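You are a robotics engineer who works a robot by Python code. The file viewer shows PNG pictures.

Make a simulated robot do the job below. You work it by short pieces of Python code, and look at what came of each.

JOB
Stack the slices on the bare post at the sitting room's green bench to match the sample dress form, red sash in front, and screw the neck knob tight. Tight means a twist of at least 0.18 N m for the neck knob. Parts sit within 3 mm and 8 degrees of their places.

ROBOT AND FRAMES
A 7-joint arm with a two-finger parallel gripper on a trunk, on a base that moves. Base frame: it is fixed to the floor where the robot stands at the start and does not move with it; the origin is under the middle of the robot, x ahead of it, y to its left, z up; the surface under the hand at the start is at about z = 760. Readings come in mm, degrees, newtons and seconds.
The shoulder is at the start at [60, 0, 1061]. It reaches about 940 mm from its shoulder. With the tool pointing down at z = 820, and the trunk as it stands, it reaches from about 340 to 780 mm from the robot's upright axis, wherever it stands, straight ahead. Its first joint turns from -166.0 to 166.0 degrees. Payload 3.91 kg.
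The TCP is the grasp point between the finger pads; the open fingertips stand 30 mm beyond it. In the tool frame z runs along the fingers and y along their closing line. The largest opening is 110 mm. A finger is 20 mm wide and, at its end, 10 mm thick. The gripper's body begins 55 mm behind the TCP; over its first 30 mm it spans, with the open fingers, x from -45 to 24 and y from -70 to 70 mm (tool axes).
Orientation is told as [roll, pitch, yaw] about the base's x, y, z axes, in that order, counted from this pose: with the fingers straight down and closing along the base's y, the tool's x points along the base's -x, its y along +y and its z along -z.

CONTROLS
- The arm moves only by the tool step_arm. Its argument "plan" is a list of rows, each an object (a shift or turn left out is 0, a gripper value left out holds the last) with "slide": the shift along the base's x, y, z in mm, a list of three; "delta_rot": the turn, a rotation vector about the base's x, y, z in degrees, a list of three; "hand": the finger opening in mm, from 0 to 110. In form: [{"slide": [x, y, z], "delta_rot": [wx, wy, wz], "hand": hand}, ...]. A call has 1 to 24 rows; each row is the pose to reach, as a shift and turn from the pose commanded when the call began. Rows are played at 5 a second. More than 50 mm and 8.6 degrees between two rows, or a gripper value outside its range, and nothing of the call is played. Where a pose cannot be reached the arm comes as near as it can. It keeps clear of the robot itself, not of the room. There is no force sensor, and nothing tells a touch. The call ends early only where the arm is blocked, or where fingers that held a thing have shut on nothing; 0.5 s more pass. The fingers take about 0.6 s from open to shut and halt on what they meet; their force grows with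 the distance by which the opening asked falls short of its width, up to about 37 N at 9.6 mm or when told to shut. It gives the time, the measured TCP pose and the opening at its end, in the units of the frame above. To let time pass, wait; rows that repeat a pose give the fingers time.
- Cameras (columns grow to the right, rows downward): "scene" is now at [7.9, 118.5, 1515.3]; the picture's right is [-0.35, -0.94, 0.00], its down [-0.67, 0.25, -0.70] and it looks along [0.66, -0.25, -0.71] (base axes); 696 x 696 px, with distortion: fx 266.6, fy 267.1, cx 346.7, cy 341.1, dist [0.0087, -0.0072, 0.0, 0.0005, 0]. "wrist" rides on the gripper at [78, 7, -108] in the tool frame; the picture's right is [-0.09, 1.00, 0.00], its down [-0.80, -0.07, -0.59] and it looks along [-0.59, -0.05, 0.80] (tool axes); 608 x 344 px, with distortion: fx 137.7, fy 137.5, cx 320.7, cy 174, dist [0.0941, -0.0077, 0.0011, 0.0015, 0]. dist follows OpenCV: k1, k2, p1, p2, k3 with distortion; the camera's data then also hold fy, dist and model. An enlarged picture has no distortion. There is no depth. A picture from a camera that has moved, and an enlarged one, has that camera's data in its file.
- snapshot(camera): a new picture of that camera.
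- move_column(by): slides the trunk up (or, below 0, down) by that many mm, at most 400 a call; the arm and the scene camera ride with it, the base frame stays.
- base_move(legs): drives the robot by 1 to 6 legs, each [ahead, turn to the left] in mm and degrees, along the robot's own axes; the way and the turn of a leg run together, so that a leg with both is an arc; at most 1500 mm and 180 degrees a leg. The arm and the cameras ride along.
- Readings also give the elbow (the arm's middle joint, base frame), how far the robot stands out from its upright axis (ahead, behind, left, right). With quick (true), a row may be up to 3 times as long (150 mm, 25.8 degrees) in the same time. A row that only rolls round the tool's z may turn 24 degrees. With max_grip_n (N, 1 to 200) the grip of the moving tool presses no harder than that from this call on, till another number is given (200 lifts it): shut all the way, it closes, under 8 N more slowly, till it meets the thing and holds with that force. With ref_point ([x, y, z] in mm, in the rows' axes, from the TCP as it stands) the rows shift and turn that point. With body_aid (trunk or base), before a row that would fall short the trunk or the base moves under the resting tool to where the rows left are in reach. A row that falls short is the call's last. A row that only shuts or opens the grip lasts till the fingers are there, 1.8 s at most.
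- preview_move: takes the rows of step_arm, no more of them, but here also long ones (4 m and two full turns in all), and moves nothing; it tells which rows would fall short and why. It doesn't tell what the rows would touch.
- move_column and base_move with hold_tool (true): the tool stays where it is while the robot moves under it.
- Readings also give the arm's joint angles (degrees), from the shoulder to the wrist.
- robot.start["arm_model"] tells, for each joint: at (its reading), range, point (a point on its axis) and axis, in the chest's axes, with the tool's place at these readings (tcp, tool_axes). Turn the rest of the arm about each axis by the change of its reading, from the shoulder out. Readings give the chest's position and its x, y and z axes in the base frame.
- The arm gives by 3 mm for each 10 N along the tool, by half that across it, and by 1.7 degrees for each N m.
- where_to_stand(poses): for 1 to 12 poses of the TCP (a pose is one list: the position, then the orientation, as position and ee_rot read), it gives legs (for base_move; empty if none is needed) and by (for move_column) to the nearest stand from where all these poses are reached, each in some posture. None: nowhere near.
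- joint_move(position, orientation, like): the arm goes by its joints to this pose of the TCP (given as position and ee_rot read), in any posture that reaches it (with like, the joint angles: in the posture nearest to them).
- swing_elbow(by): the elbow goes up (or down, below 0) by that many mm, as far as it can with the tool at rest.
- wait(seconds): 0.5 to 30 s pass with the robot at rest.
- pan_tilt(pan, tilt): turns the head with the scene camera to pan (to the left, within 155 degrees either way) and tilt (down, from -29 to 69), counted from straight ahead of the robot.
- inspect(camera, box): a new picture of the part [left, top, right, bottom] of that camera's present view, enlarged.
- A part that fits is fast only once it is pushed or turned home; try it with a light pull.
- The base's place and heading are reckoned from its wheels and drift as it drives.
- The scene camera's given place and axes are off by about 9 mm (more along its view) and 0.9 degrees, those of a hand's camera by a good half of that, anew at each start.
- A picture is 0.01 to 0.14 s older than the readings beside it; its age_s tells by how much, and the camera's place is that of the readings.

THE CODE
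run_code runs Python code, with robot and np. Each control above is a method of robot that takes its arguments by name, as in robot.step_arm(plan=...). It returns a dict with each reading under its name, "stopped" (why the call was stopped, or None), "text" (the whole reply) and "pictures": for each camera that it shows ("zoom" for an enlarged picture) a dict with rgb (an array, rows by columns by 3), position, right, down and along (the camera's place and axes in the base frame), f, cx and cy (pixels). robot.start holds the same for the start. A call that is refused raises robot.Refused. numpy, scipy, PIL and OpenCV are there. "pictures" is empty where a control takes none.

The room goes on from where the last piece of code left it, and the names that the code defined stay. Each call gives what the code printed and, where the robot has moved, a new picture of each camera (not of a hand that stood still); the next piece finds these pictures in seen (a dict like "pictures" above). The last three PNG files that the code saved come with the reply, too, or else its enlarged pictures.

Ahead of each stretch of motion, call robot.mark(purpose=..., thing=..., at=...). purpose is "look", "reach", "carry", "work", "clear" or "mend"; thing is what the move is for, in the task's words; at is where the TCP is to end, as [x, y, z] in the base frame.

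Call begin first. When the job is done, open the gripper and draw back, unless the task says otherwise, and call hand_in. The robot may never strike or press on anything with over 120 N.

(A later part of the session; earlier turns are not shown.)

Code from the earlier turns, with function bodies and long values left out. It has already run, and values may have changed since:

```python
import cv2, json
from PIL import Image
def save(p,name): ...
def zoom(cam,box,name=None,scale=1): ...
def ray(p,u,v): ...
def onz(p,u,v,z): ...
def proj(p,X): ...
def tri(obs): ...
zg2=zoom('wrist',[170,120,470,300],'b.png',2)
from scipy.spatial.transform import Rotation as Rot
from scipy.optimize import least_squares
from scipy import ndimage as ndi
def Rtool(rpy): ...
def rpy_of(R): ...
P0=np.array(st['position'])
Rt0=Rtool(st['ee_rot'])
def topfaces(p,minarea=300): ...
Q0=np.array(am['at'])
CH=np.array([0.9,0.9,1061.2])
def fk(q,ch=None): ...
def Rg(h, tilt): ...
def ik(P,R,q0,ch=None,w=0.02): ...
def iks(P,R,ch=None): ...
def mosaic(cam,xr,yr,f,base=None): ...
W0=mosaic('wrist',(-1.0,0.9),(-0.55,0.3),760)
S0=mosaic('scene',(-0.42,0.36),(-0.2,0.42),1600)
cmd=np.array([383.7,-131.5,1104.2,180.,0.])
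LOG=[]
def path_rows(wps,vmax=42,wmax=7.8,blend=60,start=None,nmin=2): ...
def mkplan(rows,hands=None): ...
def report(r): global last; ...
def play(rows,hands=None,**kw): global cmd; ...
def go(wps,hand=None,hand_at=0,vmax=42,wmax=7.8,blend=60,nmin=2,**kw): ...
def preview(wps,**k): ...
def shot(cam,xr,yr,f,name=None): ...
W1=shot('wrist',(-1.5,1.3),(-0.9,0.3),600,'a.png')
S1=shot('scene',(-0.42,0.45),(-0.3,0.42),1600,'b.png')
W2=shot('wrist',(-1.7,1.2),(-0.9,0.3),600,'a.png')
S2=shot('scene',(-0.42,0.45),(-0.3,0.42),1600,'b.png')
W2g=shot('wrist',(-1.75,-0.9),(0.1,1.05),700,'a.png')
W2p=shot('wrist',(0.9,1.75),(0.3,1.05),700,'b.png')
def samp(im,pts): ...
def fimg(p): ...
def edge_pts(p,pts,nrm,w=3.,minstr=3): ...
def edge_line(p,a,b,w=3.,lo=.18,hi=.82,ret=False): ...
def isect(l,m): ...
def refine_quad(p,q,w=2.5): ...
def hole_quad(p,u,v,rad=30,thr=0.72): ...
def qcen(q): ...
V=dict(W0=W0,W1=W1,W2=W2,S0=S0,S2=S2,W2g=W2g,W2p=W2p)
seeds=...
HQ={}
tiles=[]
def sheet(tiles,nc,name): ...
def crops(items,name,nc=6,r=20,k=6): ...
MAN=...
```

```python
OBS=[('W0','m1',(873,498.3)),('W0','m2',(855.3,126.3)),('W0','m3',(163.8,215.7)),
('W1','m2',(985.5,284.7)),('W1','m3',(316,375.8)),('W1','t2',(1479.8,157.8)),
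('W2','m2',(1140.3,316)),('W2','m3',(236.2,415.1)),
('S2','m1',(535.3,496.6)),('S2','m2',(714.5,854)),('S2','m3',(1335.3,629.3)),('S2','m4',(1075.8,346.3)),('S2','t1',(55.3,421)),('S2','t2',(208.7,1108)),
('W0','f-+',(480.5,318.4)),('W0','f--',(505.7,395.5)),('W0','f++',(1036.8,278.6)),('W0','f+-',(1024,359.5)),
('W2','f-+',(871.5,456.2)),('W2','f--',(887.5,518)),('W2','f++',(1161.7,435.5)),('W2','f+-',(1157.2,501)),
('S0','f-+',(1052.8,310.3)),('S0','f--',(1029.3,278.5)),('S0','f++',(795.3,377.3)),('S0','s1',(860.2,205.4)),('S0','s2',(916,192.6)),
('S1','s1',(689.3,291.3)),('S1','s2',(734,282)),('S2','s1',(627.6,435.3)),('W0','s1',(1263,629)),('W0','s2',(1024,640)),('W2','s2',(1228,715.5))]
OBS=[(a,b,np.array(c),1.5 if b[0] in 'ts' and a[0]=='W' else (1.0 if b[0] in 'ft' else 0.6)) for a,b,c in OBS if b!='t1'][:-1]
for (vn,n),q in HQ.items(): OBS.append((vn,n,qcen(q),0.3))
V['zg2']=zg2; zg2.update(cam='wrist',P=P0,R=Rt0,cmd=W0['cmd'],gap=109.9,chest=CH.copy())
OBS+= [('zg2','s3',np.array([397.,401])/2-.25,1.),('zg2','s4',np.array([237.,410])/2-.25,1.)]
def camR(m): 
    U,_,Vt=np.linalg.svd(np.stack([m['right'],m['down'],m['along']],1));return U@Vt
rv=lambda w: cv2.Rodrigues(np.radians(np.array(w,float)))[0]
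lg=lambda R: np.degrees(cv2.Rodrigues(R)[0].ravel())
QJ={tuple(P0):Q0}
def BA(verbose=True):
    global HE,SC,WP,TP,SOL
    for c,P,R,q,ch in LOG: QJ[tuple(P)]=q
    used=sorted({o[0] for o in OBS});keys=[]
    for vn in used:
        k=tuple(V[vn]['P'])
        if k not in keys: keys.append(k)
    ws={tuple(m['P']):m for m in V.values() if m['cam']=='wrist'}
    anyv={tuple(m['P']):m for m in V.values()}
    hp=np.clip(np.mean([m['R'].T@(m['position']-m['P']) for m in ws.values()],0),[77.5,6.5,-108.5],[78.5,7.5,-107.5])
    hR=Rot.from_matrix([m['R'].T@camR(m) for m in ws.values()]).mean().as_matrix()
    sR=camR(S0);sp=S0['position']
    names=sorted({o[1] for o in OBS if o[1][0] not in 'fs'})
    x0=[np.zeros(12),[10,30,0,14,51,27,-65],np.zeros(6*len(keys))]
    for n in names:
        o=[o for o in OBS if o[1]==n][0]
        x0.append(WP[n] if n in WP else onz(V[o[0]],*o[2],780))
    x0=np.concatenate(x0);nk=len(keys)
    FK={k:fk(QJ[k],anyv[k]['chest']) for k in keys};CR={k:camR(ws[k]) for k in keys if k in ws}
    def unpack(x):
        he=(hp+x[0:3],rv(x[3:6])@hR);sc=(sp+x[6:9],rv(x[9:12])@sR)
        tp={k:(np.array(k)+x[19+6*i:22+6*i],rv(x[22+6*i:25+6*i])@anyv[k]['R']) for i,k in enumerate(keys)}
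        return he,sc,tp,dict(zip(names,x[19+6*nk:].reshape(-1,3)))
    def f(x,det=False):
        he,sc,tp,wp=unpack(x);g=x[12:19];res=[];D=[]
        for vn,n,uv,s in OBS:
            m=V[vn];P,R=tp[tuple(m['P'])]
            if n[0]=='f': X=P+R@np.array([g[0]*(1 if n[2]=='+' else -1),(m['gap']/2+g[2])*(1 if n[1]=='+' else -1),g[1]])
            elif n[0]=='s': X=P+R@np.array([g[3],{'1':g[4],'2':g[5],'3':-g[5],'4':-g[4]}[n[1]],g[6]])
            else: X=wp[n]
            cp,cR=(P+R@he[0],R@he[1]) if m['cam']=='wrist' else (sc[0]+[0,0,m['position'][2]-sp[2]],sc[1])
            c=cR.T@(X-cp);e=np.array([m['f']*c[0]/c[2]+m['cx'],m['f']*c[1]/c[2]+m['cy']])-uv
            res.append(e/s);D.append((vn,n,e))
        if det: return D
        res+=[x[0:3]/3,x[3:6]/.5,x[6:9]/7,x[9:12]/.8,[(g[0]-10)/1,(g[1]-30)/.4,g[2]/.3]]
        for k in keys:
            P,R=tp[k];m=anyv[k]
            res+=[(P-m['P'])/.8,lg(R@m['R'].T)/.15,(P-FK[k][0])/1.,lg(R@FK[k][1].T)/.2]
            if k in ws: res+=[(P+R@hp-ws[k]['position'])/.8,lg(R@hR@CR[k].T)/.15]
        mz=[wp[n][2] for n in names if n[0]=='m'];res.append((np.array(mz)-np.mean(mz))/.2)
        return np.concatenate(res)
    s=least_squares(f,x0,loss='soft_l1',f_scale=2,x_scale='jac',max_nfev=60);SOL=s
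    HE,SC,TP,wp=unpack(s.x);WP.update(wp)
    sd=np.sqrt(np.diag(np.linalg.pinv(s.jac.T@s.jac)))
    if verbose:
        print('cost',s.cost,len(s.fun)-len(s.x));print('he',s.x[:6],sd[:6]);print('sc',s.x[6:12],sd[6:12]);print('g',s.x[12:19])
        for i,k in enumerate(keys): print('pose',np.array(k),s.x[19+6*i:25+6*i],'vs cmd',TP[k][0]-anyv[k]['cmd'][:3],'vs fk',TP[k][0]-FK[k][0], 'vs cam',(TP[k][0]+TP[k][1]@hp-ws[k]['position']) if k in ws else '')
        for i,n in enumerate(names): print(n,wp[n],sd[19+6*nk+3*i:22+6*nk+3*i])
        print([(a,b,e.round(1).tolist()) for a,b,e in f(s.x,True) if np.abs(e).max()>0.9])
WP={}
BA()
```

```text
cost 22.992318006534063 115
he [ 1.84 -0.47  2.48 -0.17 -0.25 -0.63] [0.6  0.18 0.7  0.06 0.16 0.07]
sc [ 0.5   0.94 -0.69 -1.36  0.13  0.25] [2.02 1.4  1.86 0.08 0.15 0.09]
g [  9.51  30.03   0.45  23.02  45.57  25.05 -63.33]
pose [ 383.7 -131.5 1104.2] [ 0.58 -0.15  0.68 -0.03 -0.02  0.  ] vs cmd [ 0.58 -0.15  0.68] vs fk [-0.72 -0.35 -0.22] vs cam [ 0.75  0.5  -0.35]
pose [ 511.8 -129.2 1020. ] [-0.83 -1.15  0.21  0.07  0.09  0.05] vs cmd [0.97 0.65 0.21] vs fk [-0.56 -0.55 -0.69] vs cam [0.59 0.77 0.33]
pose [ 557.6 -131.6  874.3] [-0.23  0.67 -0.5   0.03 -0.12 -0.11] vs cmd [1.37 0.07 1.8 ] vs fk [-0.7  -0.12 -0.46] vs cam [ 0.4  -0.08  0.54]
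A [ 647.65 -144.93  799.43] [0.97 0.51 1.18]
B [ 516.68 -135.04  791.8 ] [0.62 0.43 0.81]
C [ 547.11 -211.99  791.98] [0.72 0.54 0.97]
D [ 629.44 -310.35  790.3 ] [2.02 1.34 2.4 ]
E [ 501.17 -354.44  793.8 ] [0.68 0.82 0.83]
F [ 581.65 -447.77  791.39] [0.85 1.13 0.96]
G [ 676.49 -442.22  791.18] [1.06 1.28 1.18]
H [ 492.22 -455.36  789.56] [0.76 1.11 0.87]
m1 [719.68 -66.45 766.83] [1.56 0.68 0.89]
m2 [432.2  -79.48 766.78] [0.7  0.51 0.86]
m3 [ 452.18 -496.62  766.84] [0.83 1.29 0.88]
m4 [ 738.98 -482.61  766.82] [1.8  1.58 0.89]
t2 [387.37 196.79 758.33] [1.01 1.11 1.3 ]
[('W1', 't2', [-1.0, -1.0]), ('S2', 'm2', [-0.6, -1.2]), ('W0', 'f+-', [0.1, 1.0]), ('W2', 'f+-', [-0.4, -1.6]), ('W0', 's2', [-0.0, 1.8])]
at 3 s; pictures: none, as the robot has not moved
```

```python
def toolpose(m):
    k=tuple(m['P'])
    if k in TP: return TP[k]
    q=[l[3] for l in LOG if tuple(l[1])==k][-1];pf,Rf,_=fk(q,m['chest'])
    Ps=[m['P'],pf+np.array([-.6,-.3,-.4])];Rs=[m['R'],Rf]
    if m.get('cam')=='wrist':
        Rs.append(camR(m)@HNR.T)
    R=Rot.from_matrix(Rs).mean().as_matrix()
    if m.get('cam')=='wrist': Ps.append(m['position']-R@HNP+np.array([.5,.3,.2]))
    return np.mean(Ps,0),R
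HNP=HE[0]-SOL.x[:3];HNR=rv(SOL.x[3:6]).T@HE[1]
def cal(m,pose=None):
    if m['cam']=='wrist':
        P,R=toolpose(m) if pose is None else pose;cp,cR=P+R@HE[0],R@HE[1]
    else: cp,cR=SC[0]+[0,0,m['position'][2]-S0['position'][2]],SC[1]
    fimg(m);o=dict(m);o.update(position=cp,right=cR[:,0],down=cR[:,1],along=cR[:,2]);return o
def onzs(p,uv,z):
    uv=np.atleast_2d(uv);d=np.outer((uv[:,0]-p['cx'])/p['f'],p['right'])+np.outer((uv[:,1]-p['cy'])/p['f'],p['down'])+p['along']
    return p['position']+d*((z-p['position'][2])/d[:,2])[:,None]
def ell(e,z,n=120):
    t=np.linspace(0,2*np.pi,n,endpoint=False);a=np.radians(e[4]);x=e[2]*np.cos(t);y=e[3]*np.sin(t)
    return np.c_[e[0]+x*np.cos(a)-y*np.sin(a),e[1]+x*np.sin(a)+y*np.cos(a),np.full(n,z)]
def elld(e,P):
    a=np.radians(e[4]);d=P[:,:2]-e[:2];x=d@[np.cos(a),np.sin(a)];y=d@[-np.sin(a),np.cos(a)]
    r=np.hypot(x/e[2],y/e[3]);return (r-1)*r/np.hypot(x/e[2]**2,y/e[3]**2)
def fit_ell(p,e,z,ws=(6,3,2)):
    e=np.array(e,float)
    for w in ws:
        uv=proj(p,ell(e,z));t=np.roll(uv,-1,0)-np.roll(uv,1,0);nr=np.c_[-t[:,1],t[:,0]]/np.linalg.norm(t,axis=1)[:,None]
        pts,ok=edge_pts(p,uv,nr,w);P=onzs(p,pts[ok],z)
        s=least_squares(lambda e:elld(e,P),e,loss='cauchy',f_scale=0.08*w);e=s.x
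    return e,np.median(np.abs(s.fun)),int((np.abs(s.fun)<.3).sum())
def hole3(p,q,z):
    P=onzs(p,q,z)[:,:2];e=[(P[1]-P[0]+P[2]-P[3])/2,(P[2]-P[1]+P[3]-P[0])/2];e.sort(key=lambda v:-np.linalg.norm(v))
    a=np.degrees(np.arctan2(e[0][1],e[0][0]));b=np.degrees(np.arctan2(e[1][1],e[1][0]))+90;b=a+(b-a+90)%180-90
    return P.mean(0),np.linalg.norm(e,axis=1),((2*a+b)/3+45)%180-45
E0=dict(A=(31.3,15,52),B=(45.3,27.8,1),C=(38.2,27.5,13),D=(40,24.7,30),E=(41.5,25.4,84),F=(32,22,22),G=(33,20,10),H=(13,12,-10))
for (vn,n),q in sorted(HQ.items(),key=lambda k:k[0][1]):
    p=cal(V[vn]);z=WP[n][2]
    print(n,vn,*hole3(p,q,z),*fit_ell(p,[*WP[n][:2],*E0[n]],z))
s=cal(S0)
for z in (776,780,784): print(z,onzs(s,[(160,393),(163,505),(347,475)],z), onzs(cal(W2p),[(375,310)],z),onzs(s,[(252,435)],z))
print('label',onzs(s,[(197,511),(317,492)],775))
```

```text
A W0 [ 647.71 -144.83] [11.91  7.83] 52.85406008754279 [ 647.81 -144.83   31.55   15.42   52.8 ] 0.05691888528491969 101
A W1 [ 647.71 -144.79] [11.99  7.94] 52.968649884746924 [ 647.75 -144.79   31.58   15.43   52.79] 0.050440158286084384 77
A S0 [ 647.68 -144.92] [12.18  8.19] 52.40888965664075 [ 647.71 -144.93   31.56   15.31   52.98] 0.05572771975244005 103
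B W0 [ 516.57 -134.93] [12.06  8.07] 0.7240959786425663 [ 516.55 -134.92   45.9    28.58    0.88] 0.03289906139843652 110
B W1 [ 516.66 -135.02] [11.99  8.02] 0.7476487020777682 [ 516.51 -135.     45.91   28.58    0.94] 0.0360265517516232 117
B W2 [ 516.68 -135.06] [12.12  8.22] 0.9512834028347399 [ 516.68 -135.02   45.82   28.48    1.02] 0.025190772781848524 116
B S0 [ 516.77 -135.08] [12.21  8.23] 0.8287917133059182 [ 516.72 -135.07   45.74   28.43    0.97] 0.026312232822553003 117
C W0 [ 547.07 -212.02] [11.97  7.99] 13.81464809457885 [ 546.99 -211.99   38.94   28.62   13.25] 0.02693541912077614 120
C W1 [ 547.09 -211.99] [11.98  7.96] 13.206585641232799 [ 547.14 -211.94   38.88   28.57   13.46] 0.026878127433606593 120
C S0 [ 547.09 -211.97] [12.19  8.18] 13.534457115201093 [ 547.09 -211.96   38.81   28.47   13.37] 0.03840996768858715 120
D W0 [ 629.42 -310.32] [11.89  7.79] 30.774254469376928 [ 629.41 -310.29   40.94   26.1    30.99] 0.0486903108503612 97
D S0 [ 629.47 -310.35] [12.21  8.1 ] 30.837014109678194 [ 629.45 -310.3    40.79   25.93   30.93] 0.05312135810159197 114
E W0 [ 501.1 -354.4] [12.02  8.06] 83.01205387028057 [ 501.09 -354.38   42.14   25.83   83.44] 0.04955505418812228 108
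E W1 [ 501.16 -354.5 ] [12.01  8.08] 83.45954320085542 [ 501.11 -354.46   42.09   25.73   83.49] 0.038340215729838326 109
E W2 [ 501.19 -354.38] [12.11  8.11] 83.46765715766139 [ 501.19 -354.36   41.99   25.69   83.39] 0.02877293684886756 117
E S0 [ 501.12 -354.31] [12.2   8.22] 83.1138431786822 [ 501.21 -354.15   41.81   25.64   83.62] 0.04366695677124824 77
F W0 [ 581.85 -447.89] [11.95  7.76] 22.206464016652006 [ 581.84 -447.75   31.96   22.24   22.35] 0.05100599603642719 78
F W1 [ 581.58 -447.7 ] [11.94  7.84] 22.460952643951543 [ 581.57 -447.56   31.94   22.17   22.22] 0.042058338867868944 116
F S2 [ 581.71 -447.78] [12.21  8.12] 22.042590526454347 [ 581.68 -447.73   31.8    22.13   22.37] 0.04961614849981288 114
F W2g [ 581.63 -447.76] [12.29  8.29] 22.54754949154602 [ 581.65 -447.66   31.87   22.08   22.55] 0.018288029514671452 120
G S2 [ 676.53 -442.24] [12.17  8.16] -2.6608264892356317 [ 676.49 -442.26   31.79   21.48   -2.55] 0.05442705509941361 103
G W2g [ 676.49 -442.22] [12.35  8.23] -2.6490251748109017 [ 676.47 -442.15   31.84   21.4    -2.35] 0.021308081045970848 113
H W0 [ 492.22 -455.46] [11.99  7.98] -10.208610147731612 [ 492.22 -455.4    14.08   13.13  -12.71] 0.03690786601770214 112
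H W1 [ 492.24 -455.43] [11.97  7.91] -10.368890170690342 [ 492.26 -455.4    14.08   13.13  -10.67] 0.03152420558045937 116
H W2 [ 492.2  -455.32] [12.04  8.  ] -10.354274606693323 [ 492.16 -455.21   13.98   12.99  -10.39] 0.041006332428442455 115
H S2 [ 492.34 -455.33] [12.31  8.18] -10.880510756195292 [ 492.29 -455.3    14.05   13.05  -12.69] 0.0394563822822697 116
776 [[739.65 168.98 776.  ]
 [650.11 179.18 776.  ]
 [637.35  74.14 776.  ]] [[687.14 125.51 776.  ]] [[686.87 121.51 776.  ]]
780 [[735.69 168.71 780.  ]
 [646.64 178.86 780.  ]
 [633.94  74.39 780.  ]] [[685.36 121.11 780.  ]] [[683.19 121.5  780.  ]]
784 [[731.73 168.44 784.  ]
 [643.16 178.54 784.  ]
 [630.53  74.64 784.  ]] [[683.58 116.7  784.  ]] [[679.52 121.49 784.  ]]
label [[640.09 161.42 775.  ]
 [631.27  93.35 775.  ]]
at 3 s; pictures: none, as the robot has not moved
```

```python
SL=dict(A=(142.9,31.5,15.4),B=(-89.0,45.8,28.5),C=(103.4,38.8,28.5),D=(121.0,40.8,26.0),E=(173.5,42,25.7),F=(112.4,31.9,22.1),G=(-92.5,31.8,21.4),H=(-100.4,14,13))
MAT=766.8
OFF=np.array([1.2,0.2,1.4])
def tcp_for(C,h,tilt,d=20): return np.array(C,float)-Rg(h,tilt)[:,2]*d
g=tcp_for(WP['B']-[0,0,3],181,50)-OFF;print(g)
robot.mark(purpose='reach',thing='bottom slice',at=g.round(0).tolist())
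go([[*(g+[8,0,28]),181,50],[*g,181,50]],hand=66,vmax=22,blend=15)
W3=shot('wrist',(-1.9,1.6),(-0.7,0.3),450,'a.png');V['W3']=W3
p=cal(W3);print(toolpose(W3)[0]-cmd[:3])
print(fit_ell(p,[*WP['B'][:2],45.8,28.5,1],WP['B'][2]))
```

```text
[ 530.8  -134.98  800.25]
t 4.8 stop None P [ 531.6 -136.2  799.9] err [ 0.8  -1.22 -0.35] rot [-0.13  0.1   0.05] gap 65.9 q [9.2, 70.1, -5.2, 65.4, -5.9, 93.4, -11.7] elbow [424.5, -62.5, 1155.5] chest [1.0, 0.9, 1061.2]
[ 1.18 -1.08 -0.01]
(array([ 517.49, -135.33,   45.6 ,   28.27,    1.03]), np.float64(0.02465683298909863), 103)
at 5 s; pictures: scene, wrist, a.png
```

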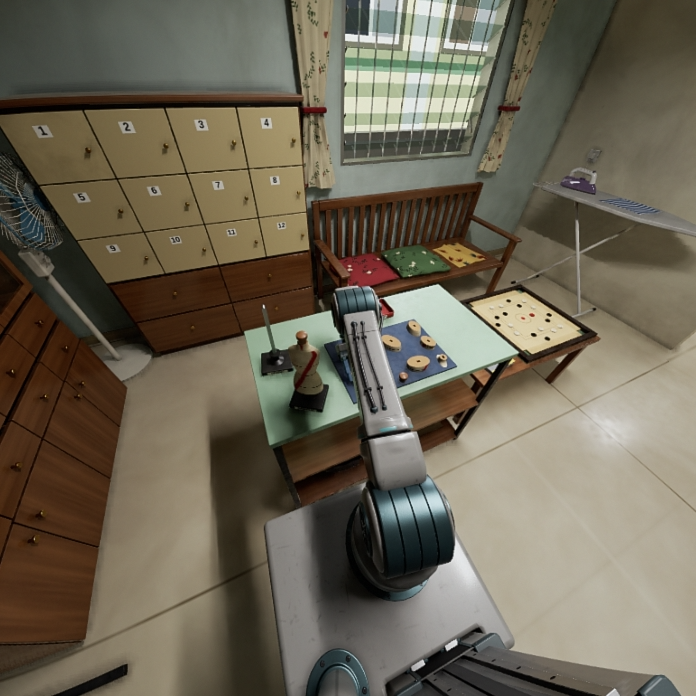

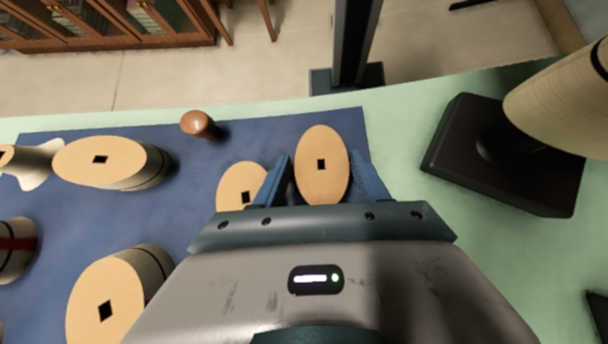

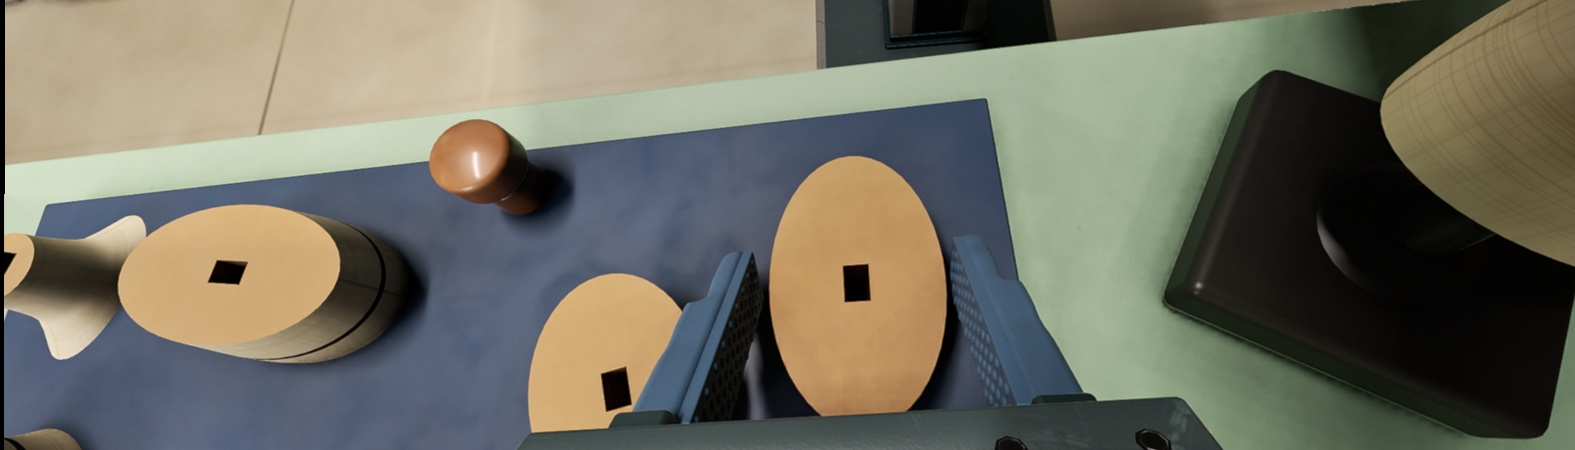

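```python
def add_holes(vn,names,s=0.3):
    p=cal(V[vn])
    for n in names:
        u,v=proj(p,WP[n])[0];d=(WP[n]-p['position'])@p['along']
        q=hole_quad(V[vn],u,v,int(p['f']*14/d)+8);HQ[vn,n]=q;OBS.append((vn,n,qcen(q),s));print(vn,n,qcen(q)-[u,v],*hole3(p,q,WP[n][2]))
add_holes('W3','BCE')
W3d=shot('wrist',(-1.65,-0.9),(0.35,1.1),600);V['W3d']=W3d;add_holes('W3d','D')
OBS.append(('W3','m2',isect(edge_line(W3,(600,143),(985,99)),edge_line(W3,(987,99),(1013,250))),.6))
OBS.append(('W3','m3',isect(edge_line(W3,(48,205),(420,163)),edge_line(W3,(48,205),(34,235))),.6))
BA()
def grip(w,n=None):
    kw={} if n is None else dict(max_grip_n=n)
    r=robot.step_arm(plan=[dict(hand=float(w))],**kw);report(r);return r
grip(0,16)
W4=shot('wrist',(-0.4,0.4),(-0.45,0.25),800,'a.png');V['W4']=W4
p=cal(W4,toolpose(W3));print(fit_ell(p,[*WP['B'][:2],45.8,28.5,1],WP['B'][2]))
```

```text
W3 B [-0.74  2.29] [ 517.44 -135.32] [12.12  8.14] 1.0076142660429994
W3 C [0.91 2.58] [ 547.92 -211.62] [12.12  8.14] 13.587799703869017
W3 E [2.58 2.56] [ 502.19 -353.05] [12.01  8.14] 83.8779732830402
W3d D [ 1.46 -1.34] [ 629.19 -310.09] [12.32  8.35] 31.00284461946643
cost 29.79903215870827 139
he [ 2.14 -0.45  2.26 -0.17 -0.27 -0.64] [0.56 0.16 0.66 0.06 0.14 0.07]
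sc [-0.74  1.58  0.03 -1.38  0.1   0.25] [1.8  1.29 1.61 0.08 0.13 0.08]
g [  9.53  30.01   0.55  23.14  45.68  25.11 -63.51]
pose [ 383.7 -131.5 1104.2] [ 0.41 -0.22  0.67 -0.04  0.01  0.01] vs cmd [ 0.41 -0.22  0.67] vs fk [-0.89 -0.42 -0.23] vs cam [ 0.63  0.45 -0.32]
pose [ 511.8 -129.2 1020. ] [-0.75 -1.24  0.12  0.06  0.11  0.06] vs cmd [1.05 0.56 0.12] vs fk [-0.48 -0.63 -0.78] vs cam [0.71 0.71 0.25]
pose [ 557.6 -131.6  874.3] [-0.02  0.57 -0.87  0.03 -0.09 -0.08] vs cmd [ 1.58 -0.03  1.43] vs fk [-0.49 -0.22 -0.83] vs cam [ 0.67 -0.16  0.15]
pose [ 531.6 -136.2  799.9] [ 0.13  0.23  0.72  0.04 -0.12 -0.09] vs cmd [ 0.93 -0.99  0.37] vs fk [-1.1  -1.11 -0.72] vs cam [0.06 1.08 0.96]
A [ 648.22 -145.11  798.92] [0.83 0.43 1.09]
B [ 516.91 -135.21  791.28] [0.49 0.35 0.71]
C [ 547.61 -212.43  791.17] [0.52 0.43 0.76]
D [ 629.18 -310.44  790.74] [0.71 0.68 0.91]
E [ 501.43 -355.2   793.11] [0.55 0.67 0.71]
F [ 582.17 -448.78  790.79] [0.72 0.94 0.85]
G [ 677.31 -443.28  790.55] [0.91 1.09 1.06]
H [ 492.51 -456.37  788.96] [0.64 0.93 0.75]
m1 [720.26 -66.46 766.41] [1.32 0.59 0.75]
m2 [432.23 -79.54 766.37] [0.56 0.43 0.71]
m3 [ 452.42 -497.6   766.43] [0.69 1.07 0.73]
m4 [ 739.74 -483.59  766.4 ] [1.55 1.37 0.75]
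t2 [387.31 197.33 757.58] [0.88 0.96 1.21]
[('W1', 't2', [-0.9, -0.9]), ('S2', 'm2', [-0.6, -1.4]), ('S2', 'm3', [0.2, -1.1]), ('W0', 'f+-', [-0.0, 1.0]), ('W2', 'f+-', [-0.3, -1.6]), ('W0', 's2', [-0.0, 1.8])]
t 5.6 stop None P [ 532.1 -134.8  801.5] err [1.3  0.18 1.25] rot [-0.13  0.1   0.05] gap 56.9 q [9.2, 70.1, -5.2, 65.4, -5.9, 93.5, -11.8] elbow [424.5, -62.5, 1155.5] chest [1.0, 0.9, 1061.1]
(array([ 516.8 , -136.27,   45.98,   28.46,    1.06]), np.float64(0.022673504776069216), 97)
at 6 s; pictures: scene, wrist, a.png
```

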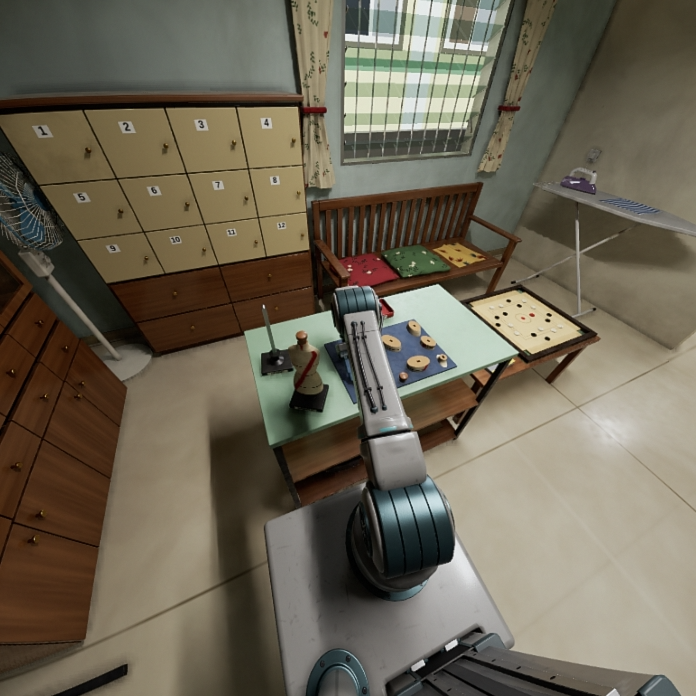

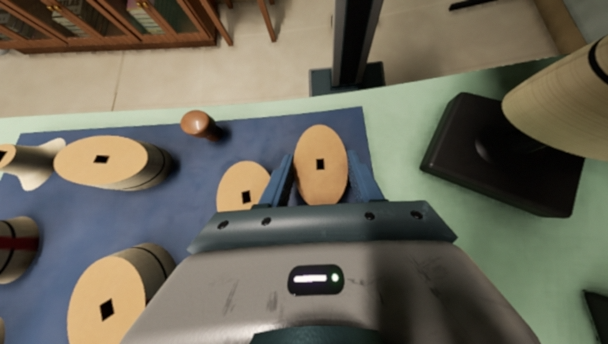

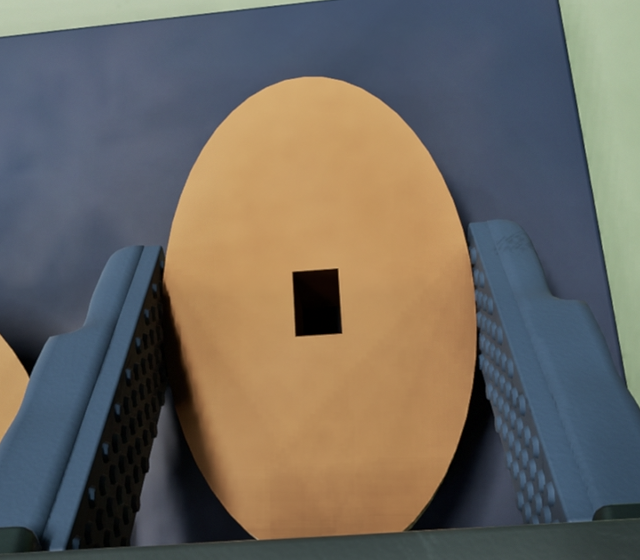

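```python
def ell_local(a,b,n=140):
    t=np.linspace(0,2*np.pi,n,endpoint=False);return np.c_[a*np.cos(t),b*np.sin(t),np.zeros(n)]
def inhand(m,a,b,z0,tilt=None,x0=15.3,verbose=True):
    # slice's top face in a level frame at the TCP (x = heading, z up)
    tilt=m['cmd'][4] if tilt is None else tilt
    p=cal(m,(np.zeros(3),Rg(0,tilt)))
    e,md,k=fit_ell(p,[x0,0,a,b,0],z0,ws=(14,6,3,2))
    u,v=proj(p,[e[0],e[1],z0])[0];q=hole_quad(m,u,v,int(m['f']*.1));c,sz,ang=hole3(p,q,z0)
    if verbose: print('in hand: ell',e,round(md,3),k,'hole',c,sz,round(ang,2))
    return e,c,ang,q
zB=WP['B'][2]-toolpose(W3)[0][2];print(zB)
inhand(W4,45.9,28.5,zB)
preview([[540,-135,880,175,50],[615,-70,985,120,50],[677,35,1075,82.6,50],[686,106,1075,82.6,50],[686,106,850,82.6,50]])
robot.mark(purpose='carry',thing='bottom slice',at=[686,106,850])
go([[535,-135,880,178,50],[615,-70,985,120,50]],blend=40)
W5=shot('wrist',(-1.2,1.2),(-1.1,0.25),700,'a.png');V['W5']=W5
S5=shot('scene',(-0.42,0.45),(-0.3,0.42),1600,'b.png');V['S5']=S5
inhand(W5,45.9,28.5,zB);
```

```text
-9.347926485326184
in hand: ell [14.95  0.02 45.99 28.46  0.07] 0.022 97 hole [14.96  0.05] [12.3   8.36] -0.02
22 rows every row is in reach
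t 8.1 stop None P [615.4 -71.  985.5] err [ 0.4 -1.   0.5] rot [-0.13  0.22  0.21] gap 56.7 q [15.5, 56.4, -5.5, 60.3, 35.0, 104.2, 35.8] elbow [384.5, -93.5, 1239.9] chest [0.8, 0.9, 1061.2]
Traceback (most recent call last):
  File "code17", line 9, in inhand
    u,v=proj(p,[e[0],e[1],z0])[0];q=hole_quad(m,u,v,int(m['f']*.1));c,sz,ang=hole3(p,q,z0)
                                    ~~~~~~~~~^^^^^^^^^^^^^^^^^^^^^^
  File "code11", line 44, in hole_quad
    return refine_quad(p,q+[x0,y0])
  File "code11", line 31, in refine_quad
    ls=[edge_line(p,q[i],q[(i+1)%4],w) for i in range(4)]
        ~~~~~~~~~^^^^^^^^^^^^^^^^^^^^^
  File "code11", line 24, in edge_line
    vx,vy,x0,y0=cv2.fitLine(e.astype(np.float32),cv2.DIST_HUBER,0.4,.001,.001).ravel()
                ~~~~~~~~~~~^^^^^^^^^^^^^^^^^^^^^^^^^^^^^^^^^^^^^^^^^^^^^^^^^^^
cv2.error: OpenCV(4.12.0) /io/opencv/modules/imgproc/src/linefit.cpp:50: error: (-215:Assertion failed) count > 0 in function 'fitLine2D_wods'
at 8 s; pictures: scene, wrist, a.png, b.png
```

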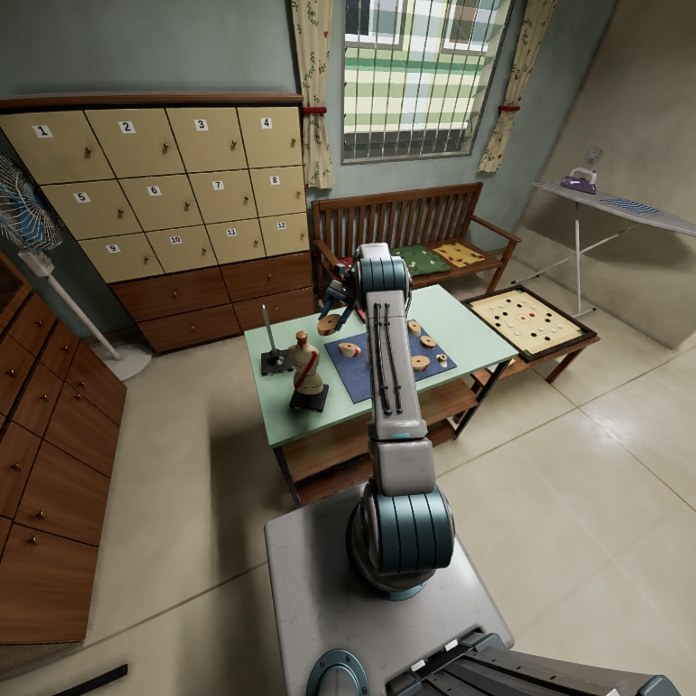

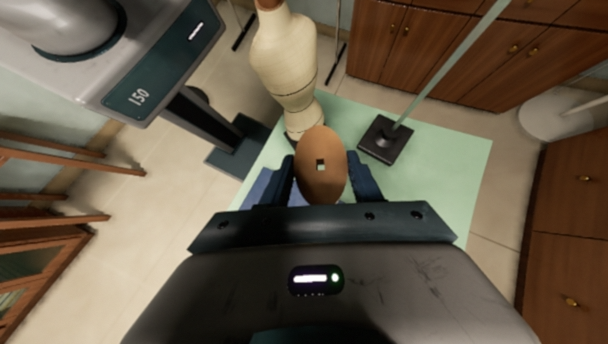

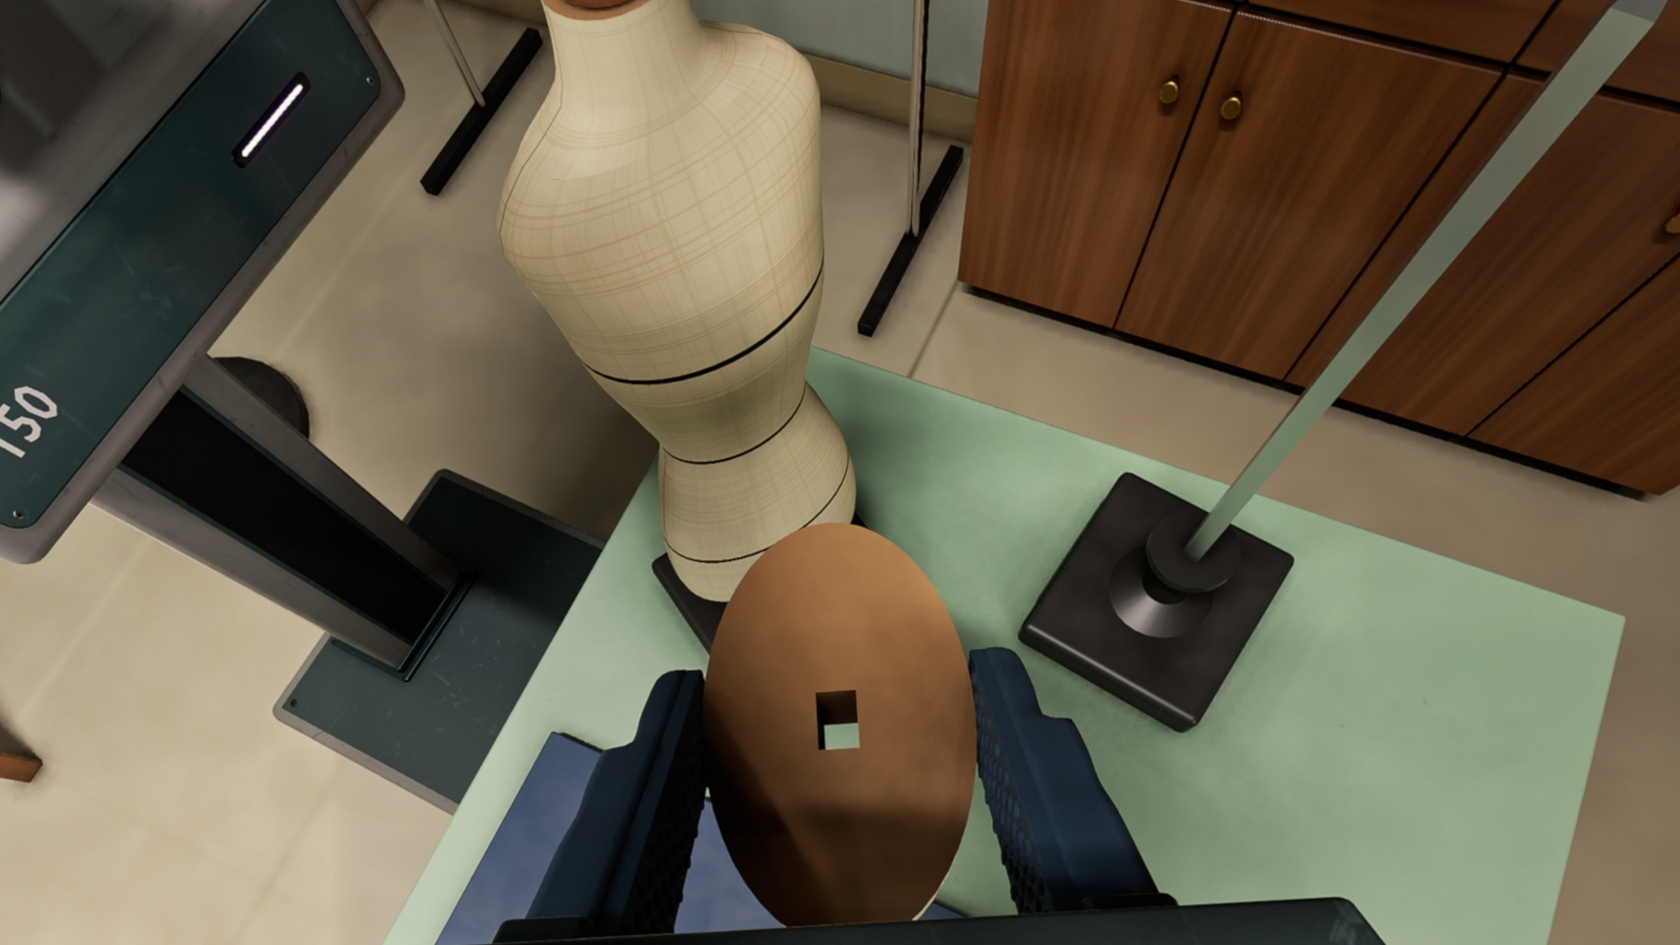

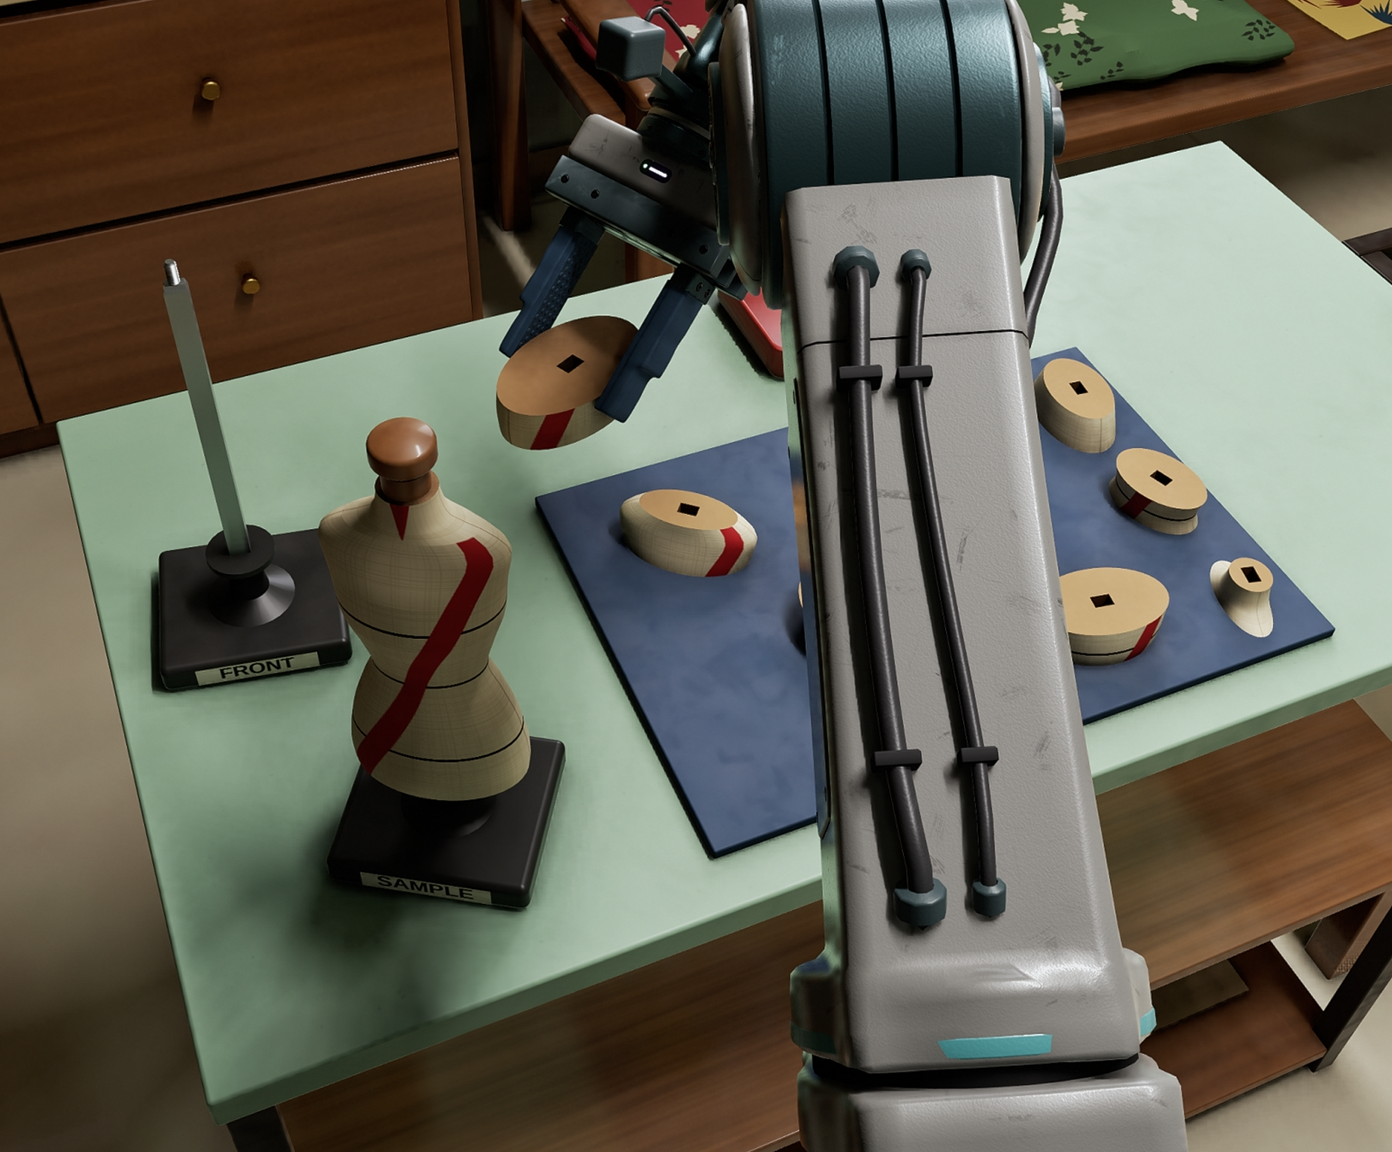

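```python
def rect(c,ang,z,a=6.2,b=4.2):
    t=np.radians(ang);U=np.array([np.cos(t),np.sin(t),0]);W=np.array([-np.sin(t),np.cos(t),0]);C=np.array([c[0],c[1],z])
    return np.array([C+a*U+b*W,C+a*U-b*W,C-a*U-b*W,C-a*U+b*W])
def inhand(m,a,b,z0,th=None,tilt=None,x0=15.3,verbose=True):
    tilt=m['cmd'][4] if tilt is None else tilt
    p=cal(m,(np.zeros(3),Rg(0,tilt)))
    e,md,k=fit_ell(p,[x0,0,a,b,0],z0,ws=(14,6,3,2))
    q=refine_quad(m,proj(p,rect(e[:2],e[4],z0)),3.5);c,sz,ang=hole3(p,q,z0)
    s=''
    if th:
        try:
            bq=proj(p,rect(c,e[4],z0-th));l,pts=edge_line(m,bq[0],bq[1],8,lo=.3,hi=.7,ret=True)
            dx=onzs(p,pts,z0-th)[:,0].mean()-c[0]-6.2;s=f'bottom dx {dx:.2f} pitch {np.degrees(dx/th):.1f}'
        except Exception as ex: s='no bottom edge'
    if verbose: print('in hand: ell',e,round(md,3),k,'hole',c,sz,round(ang,2),s)
    return e,c,ang,q
inhand(W5,45.9,28.5,zB,25)
W5t=shot('wrist',(0.95,1.35),(-1.2,-0.9),800);V['W5t']=W5t
def up(m,name,box=None,k=3,gam=1,draw=None):
    im=m['rgb'];box=(0,0,im.shape[1],im.shape[0]) if box is None else box
    M=np.array([[k,0,-k*box[0]],[0,k,-k*box[1]]],float)
    t=cv2.warpAffine(im,M,(int((box[2]-box[0])*k),int((box[3]-box[1])*k)),flags=cv2.INTER_CUBIC)
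    t=(255*(t/255.)**gam).astype(np.uint8)
    for d in (draw or []):
        cv2.polylines(t,[np.round((np.array(d)-box[:2])*k*16).astype(np.int32)],True,(255,0,255),1,cv2.LINE_AA,4)
    if name: Image.fromarray(t).save(name)
    return t
up(W5t,'a.png',k=3,gam=.7)
up(W5,'b.png',(1000,450,1320,750),k=4,gam=.6)
sheet([up(S5,None,(140,245,210,325),k=10,gam=.7),up(S5,None,(175,490,315,650),k=5,gam=.6)],2,'c.png')
```

```text
in hand: ell [15.    0.03 45.81 28.4   0.05] 0.027 95 hole [14.89  0.05] [12.52  8.41] 0.37 bottom dx 0.55 pitch 1.3
at 8 s; pictures: a.png, b.png, c.png
```

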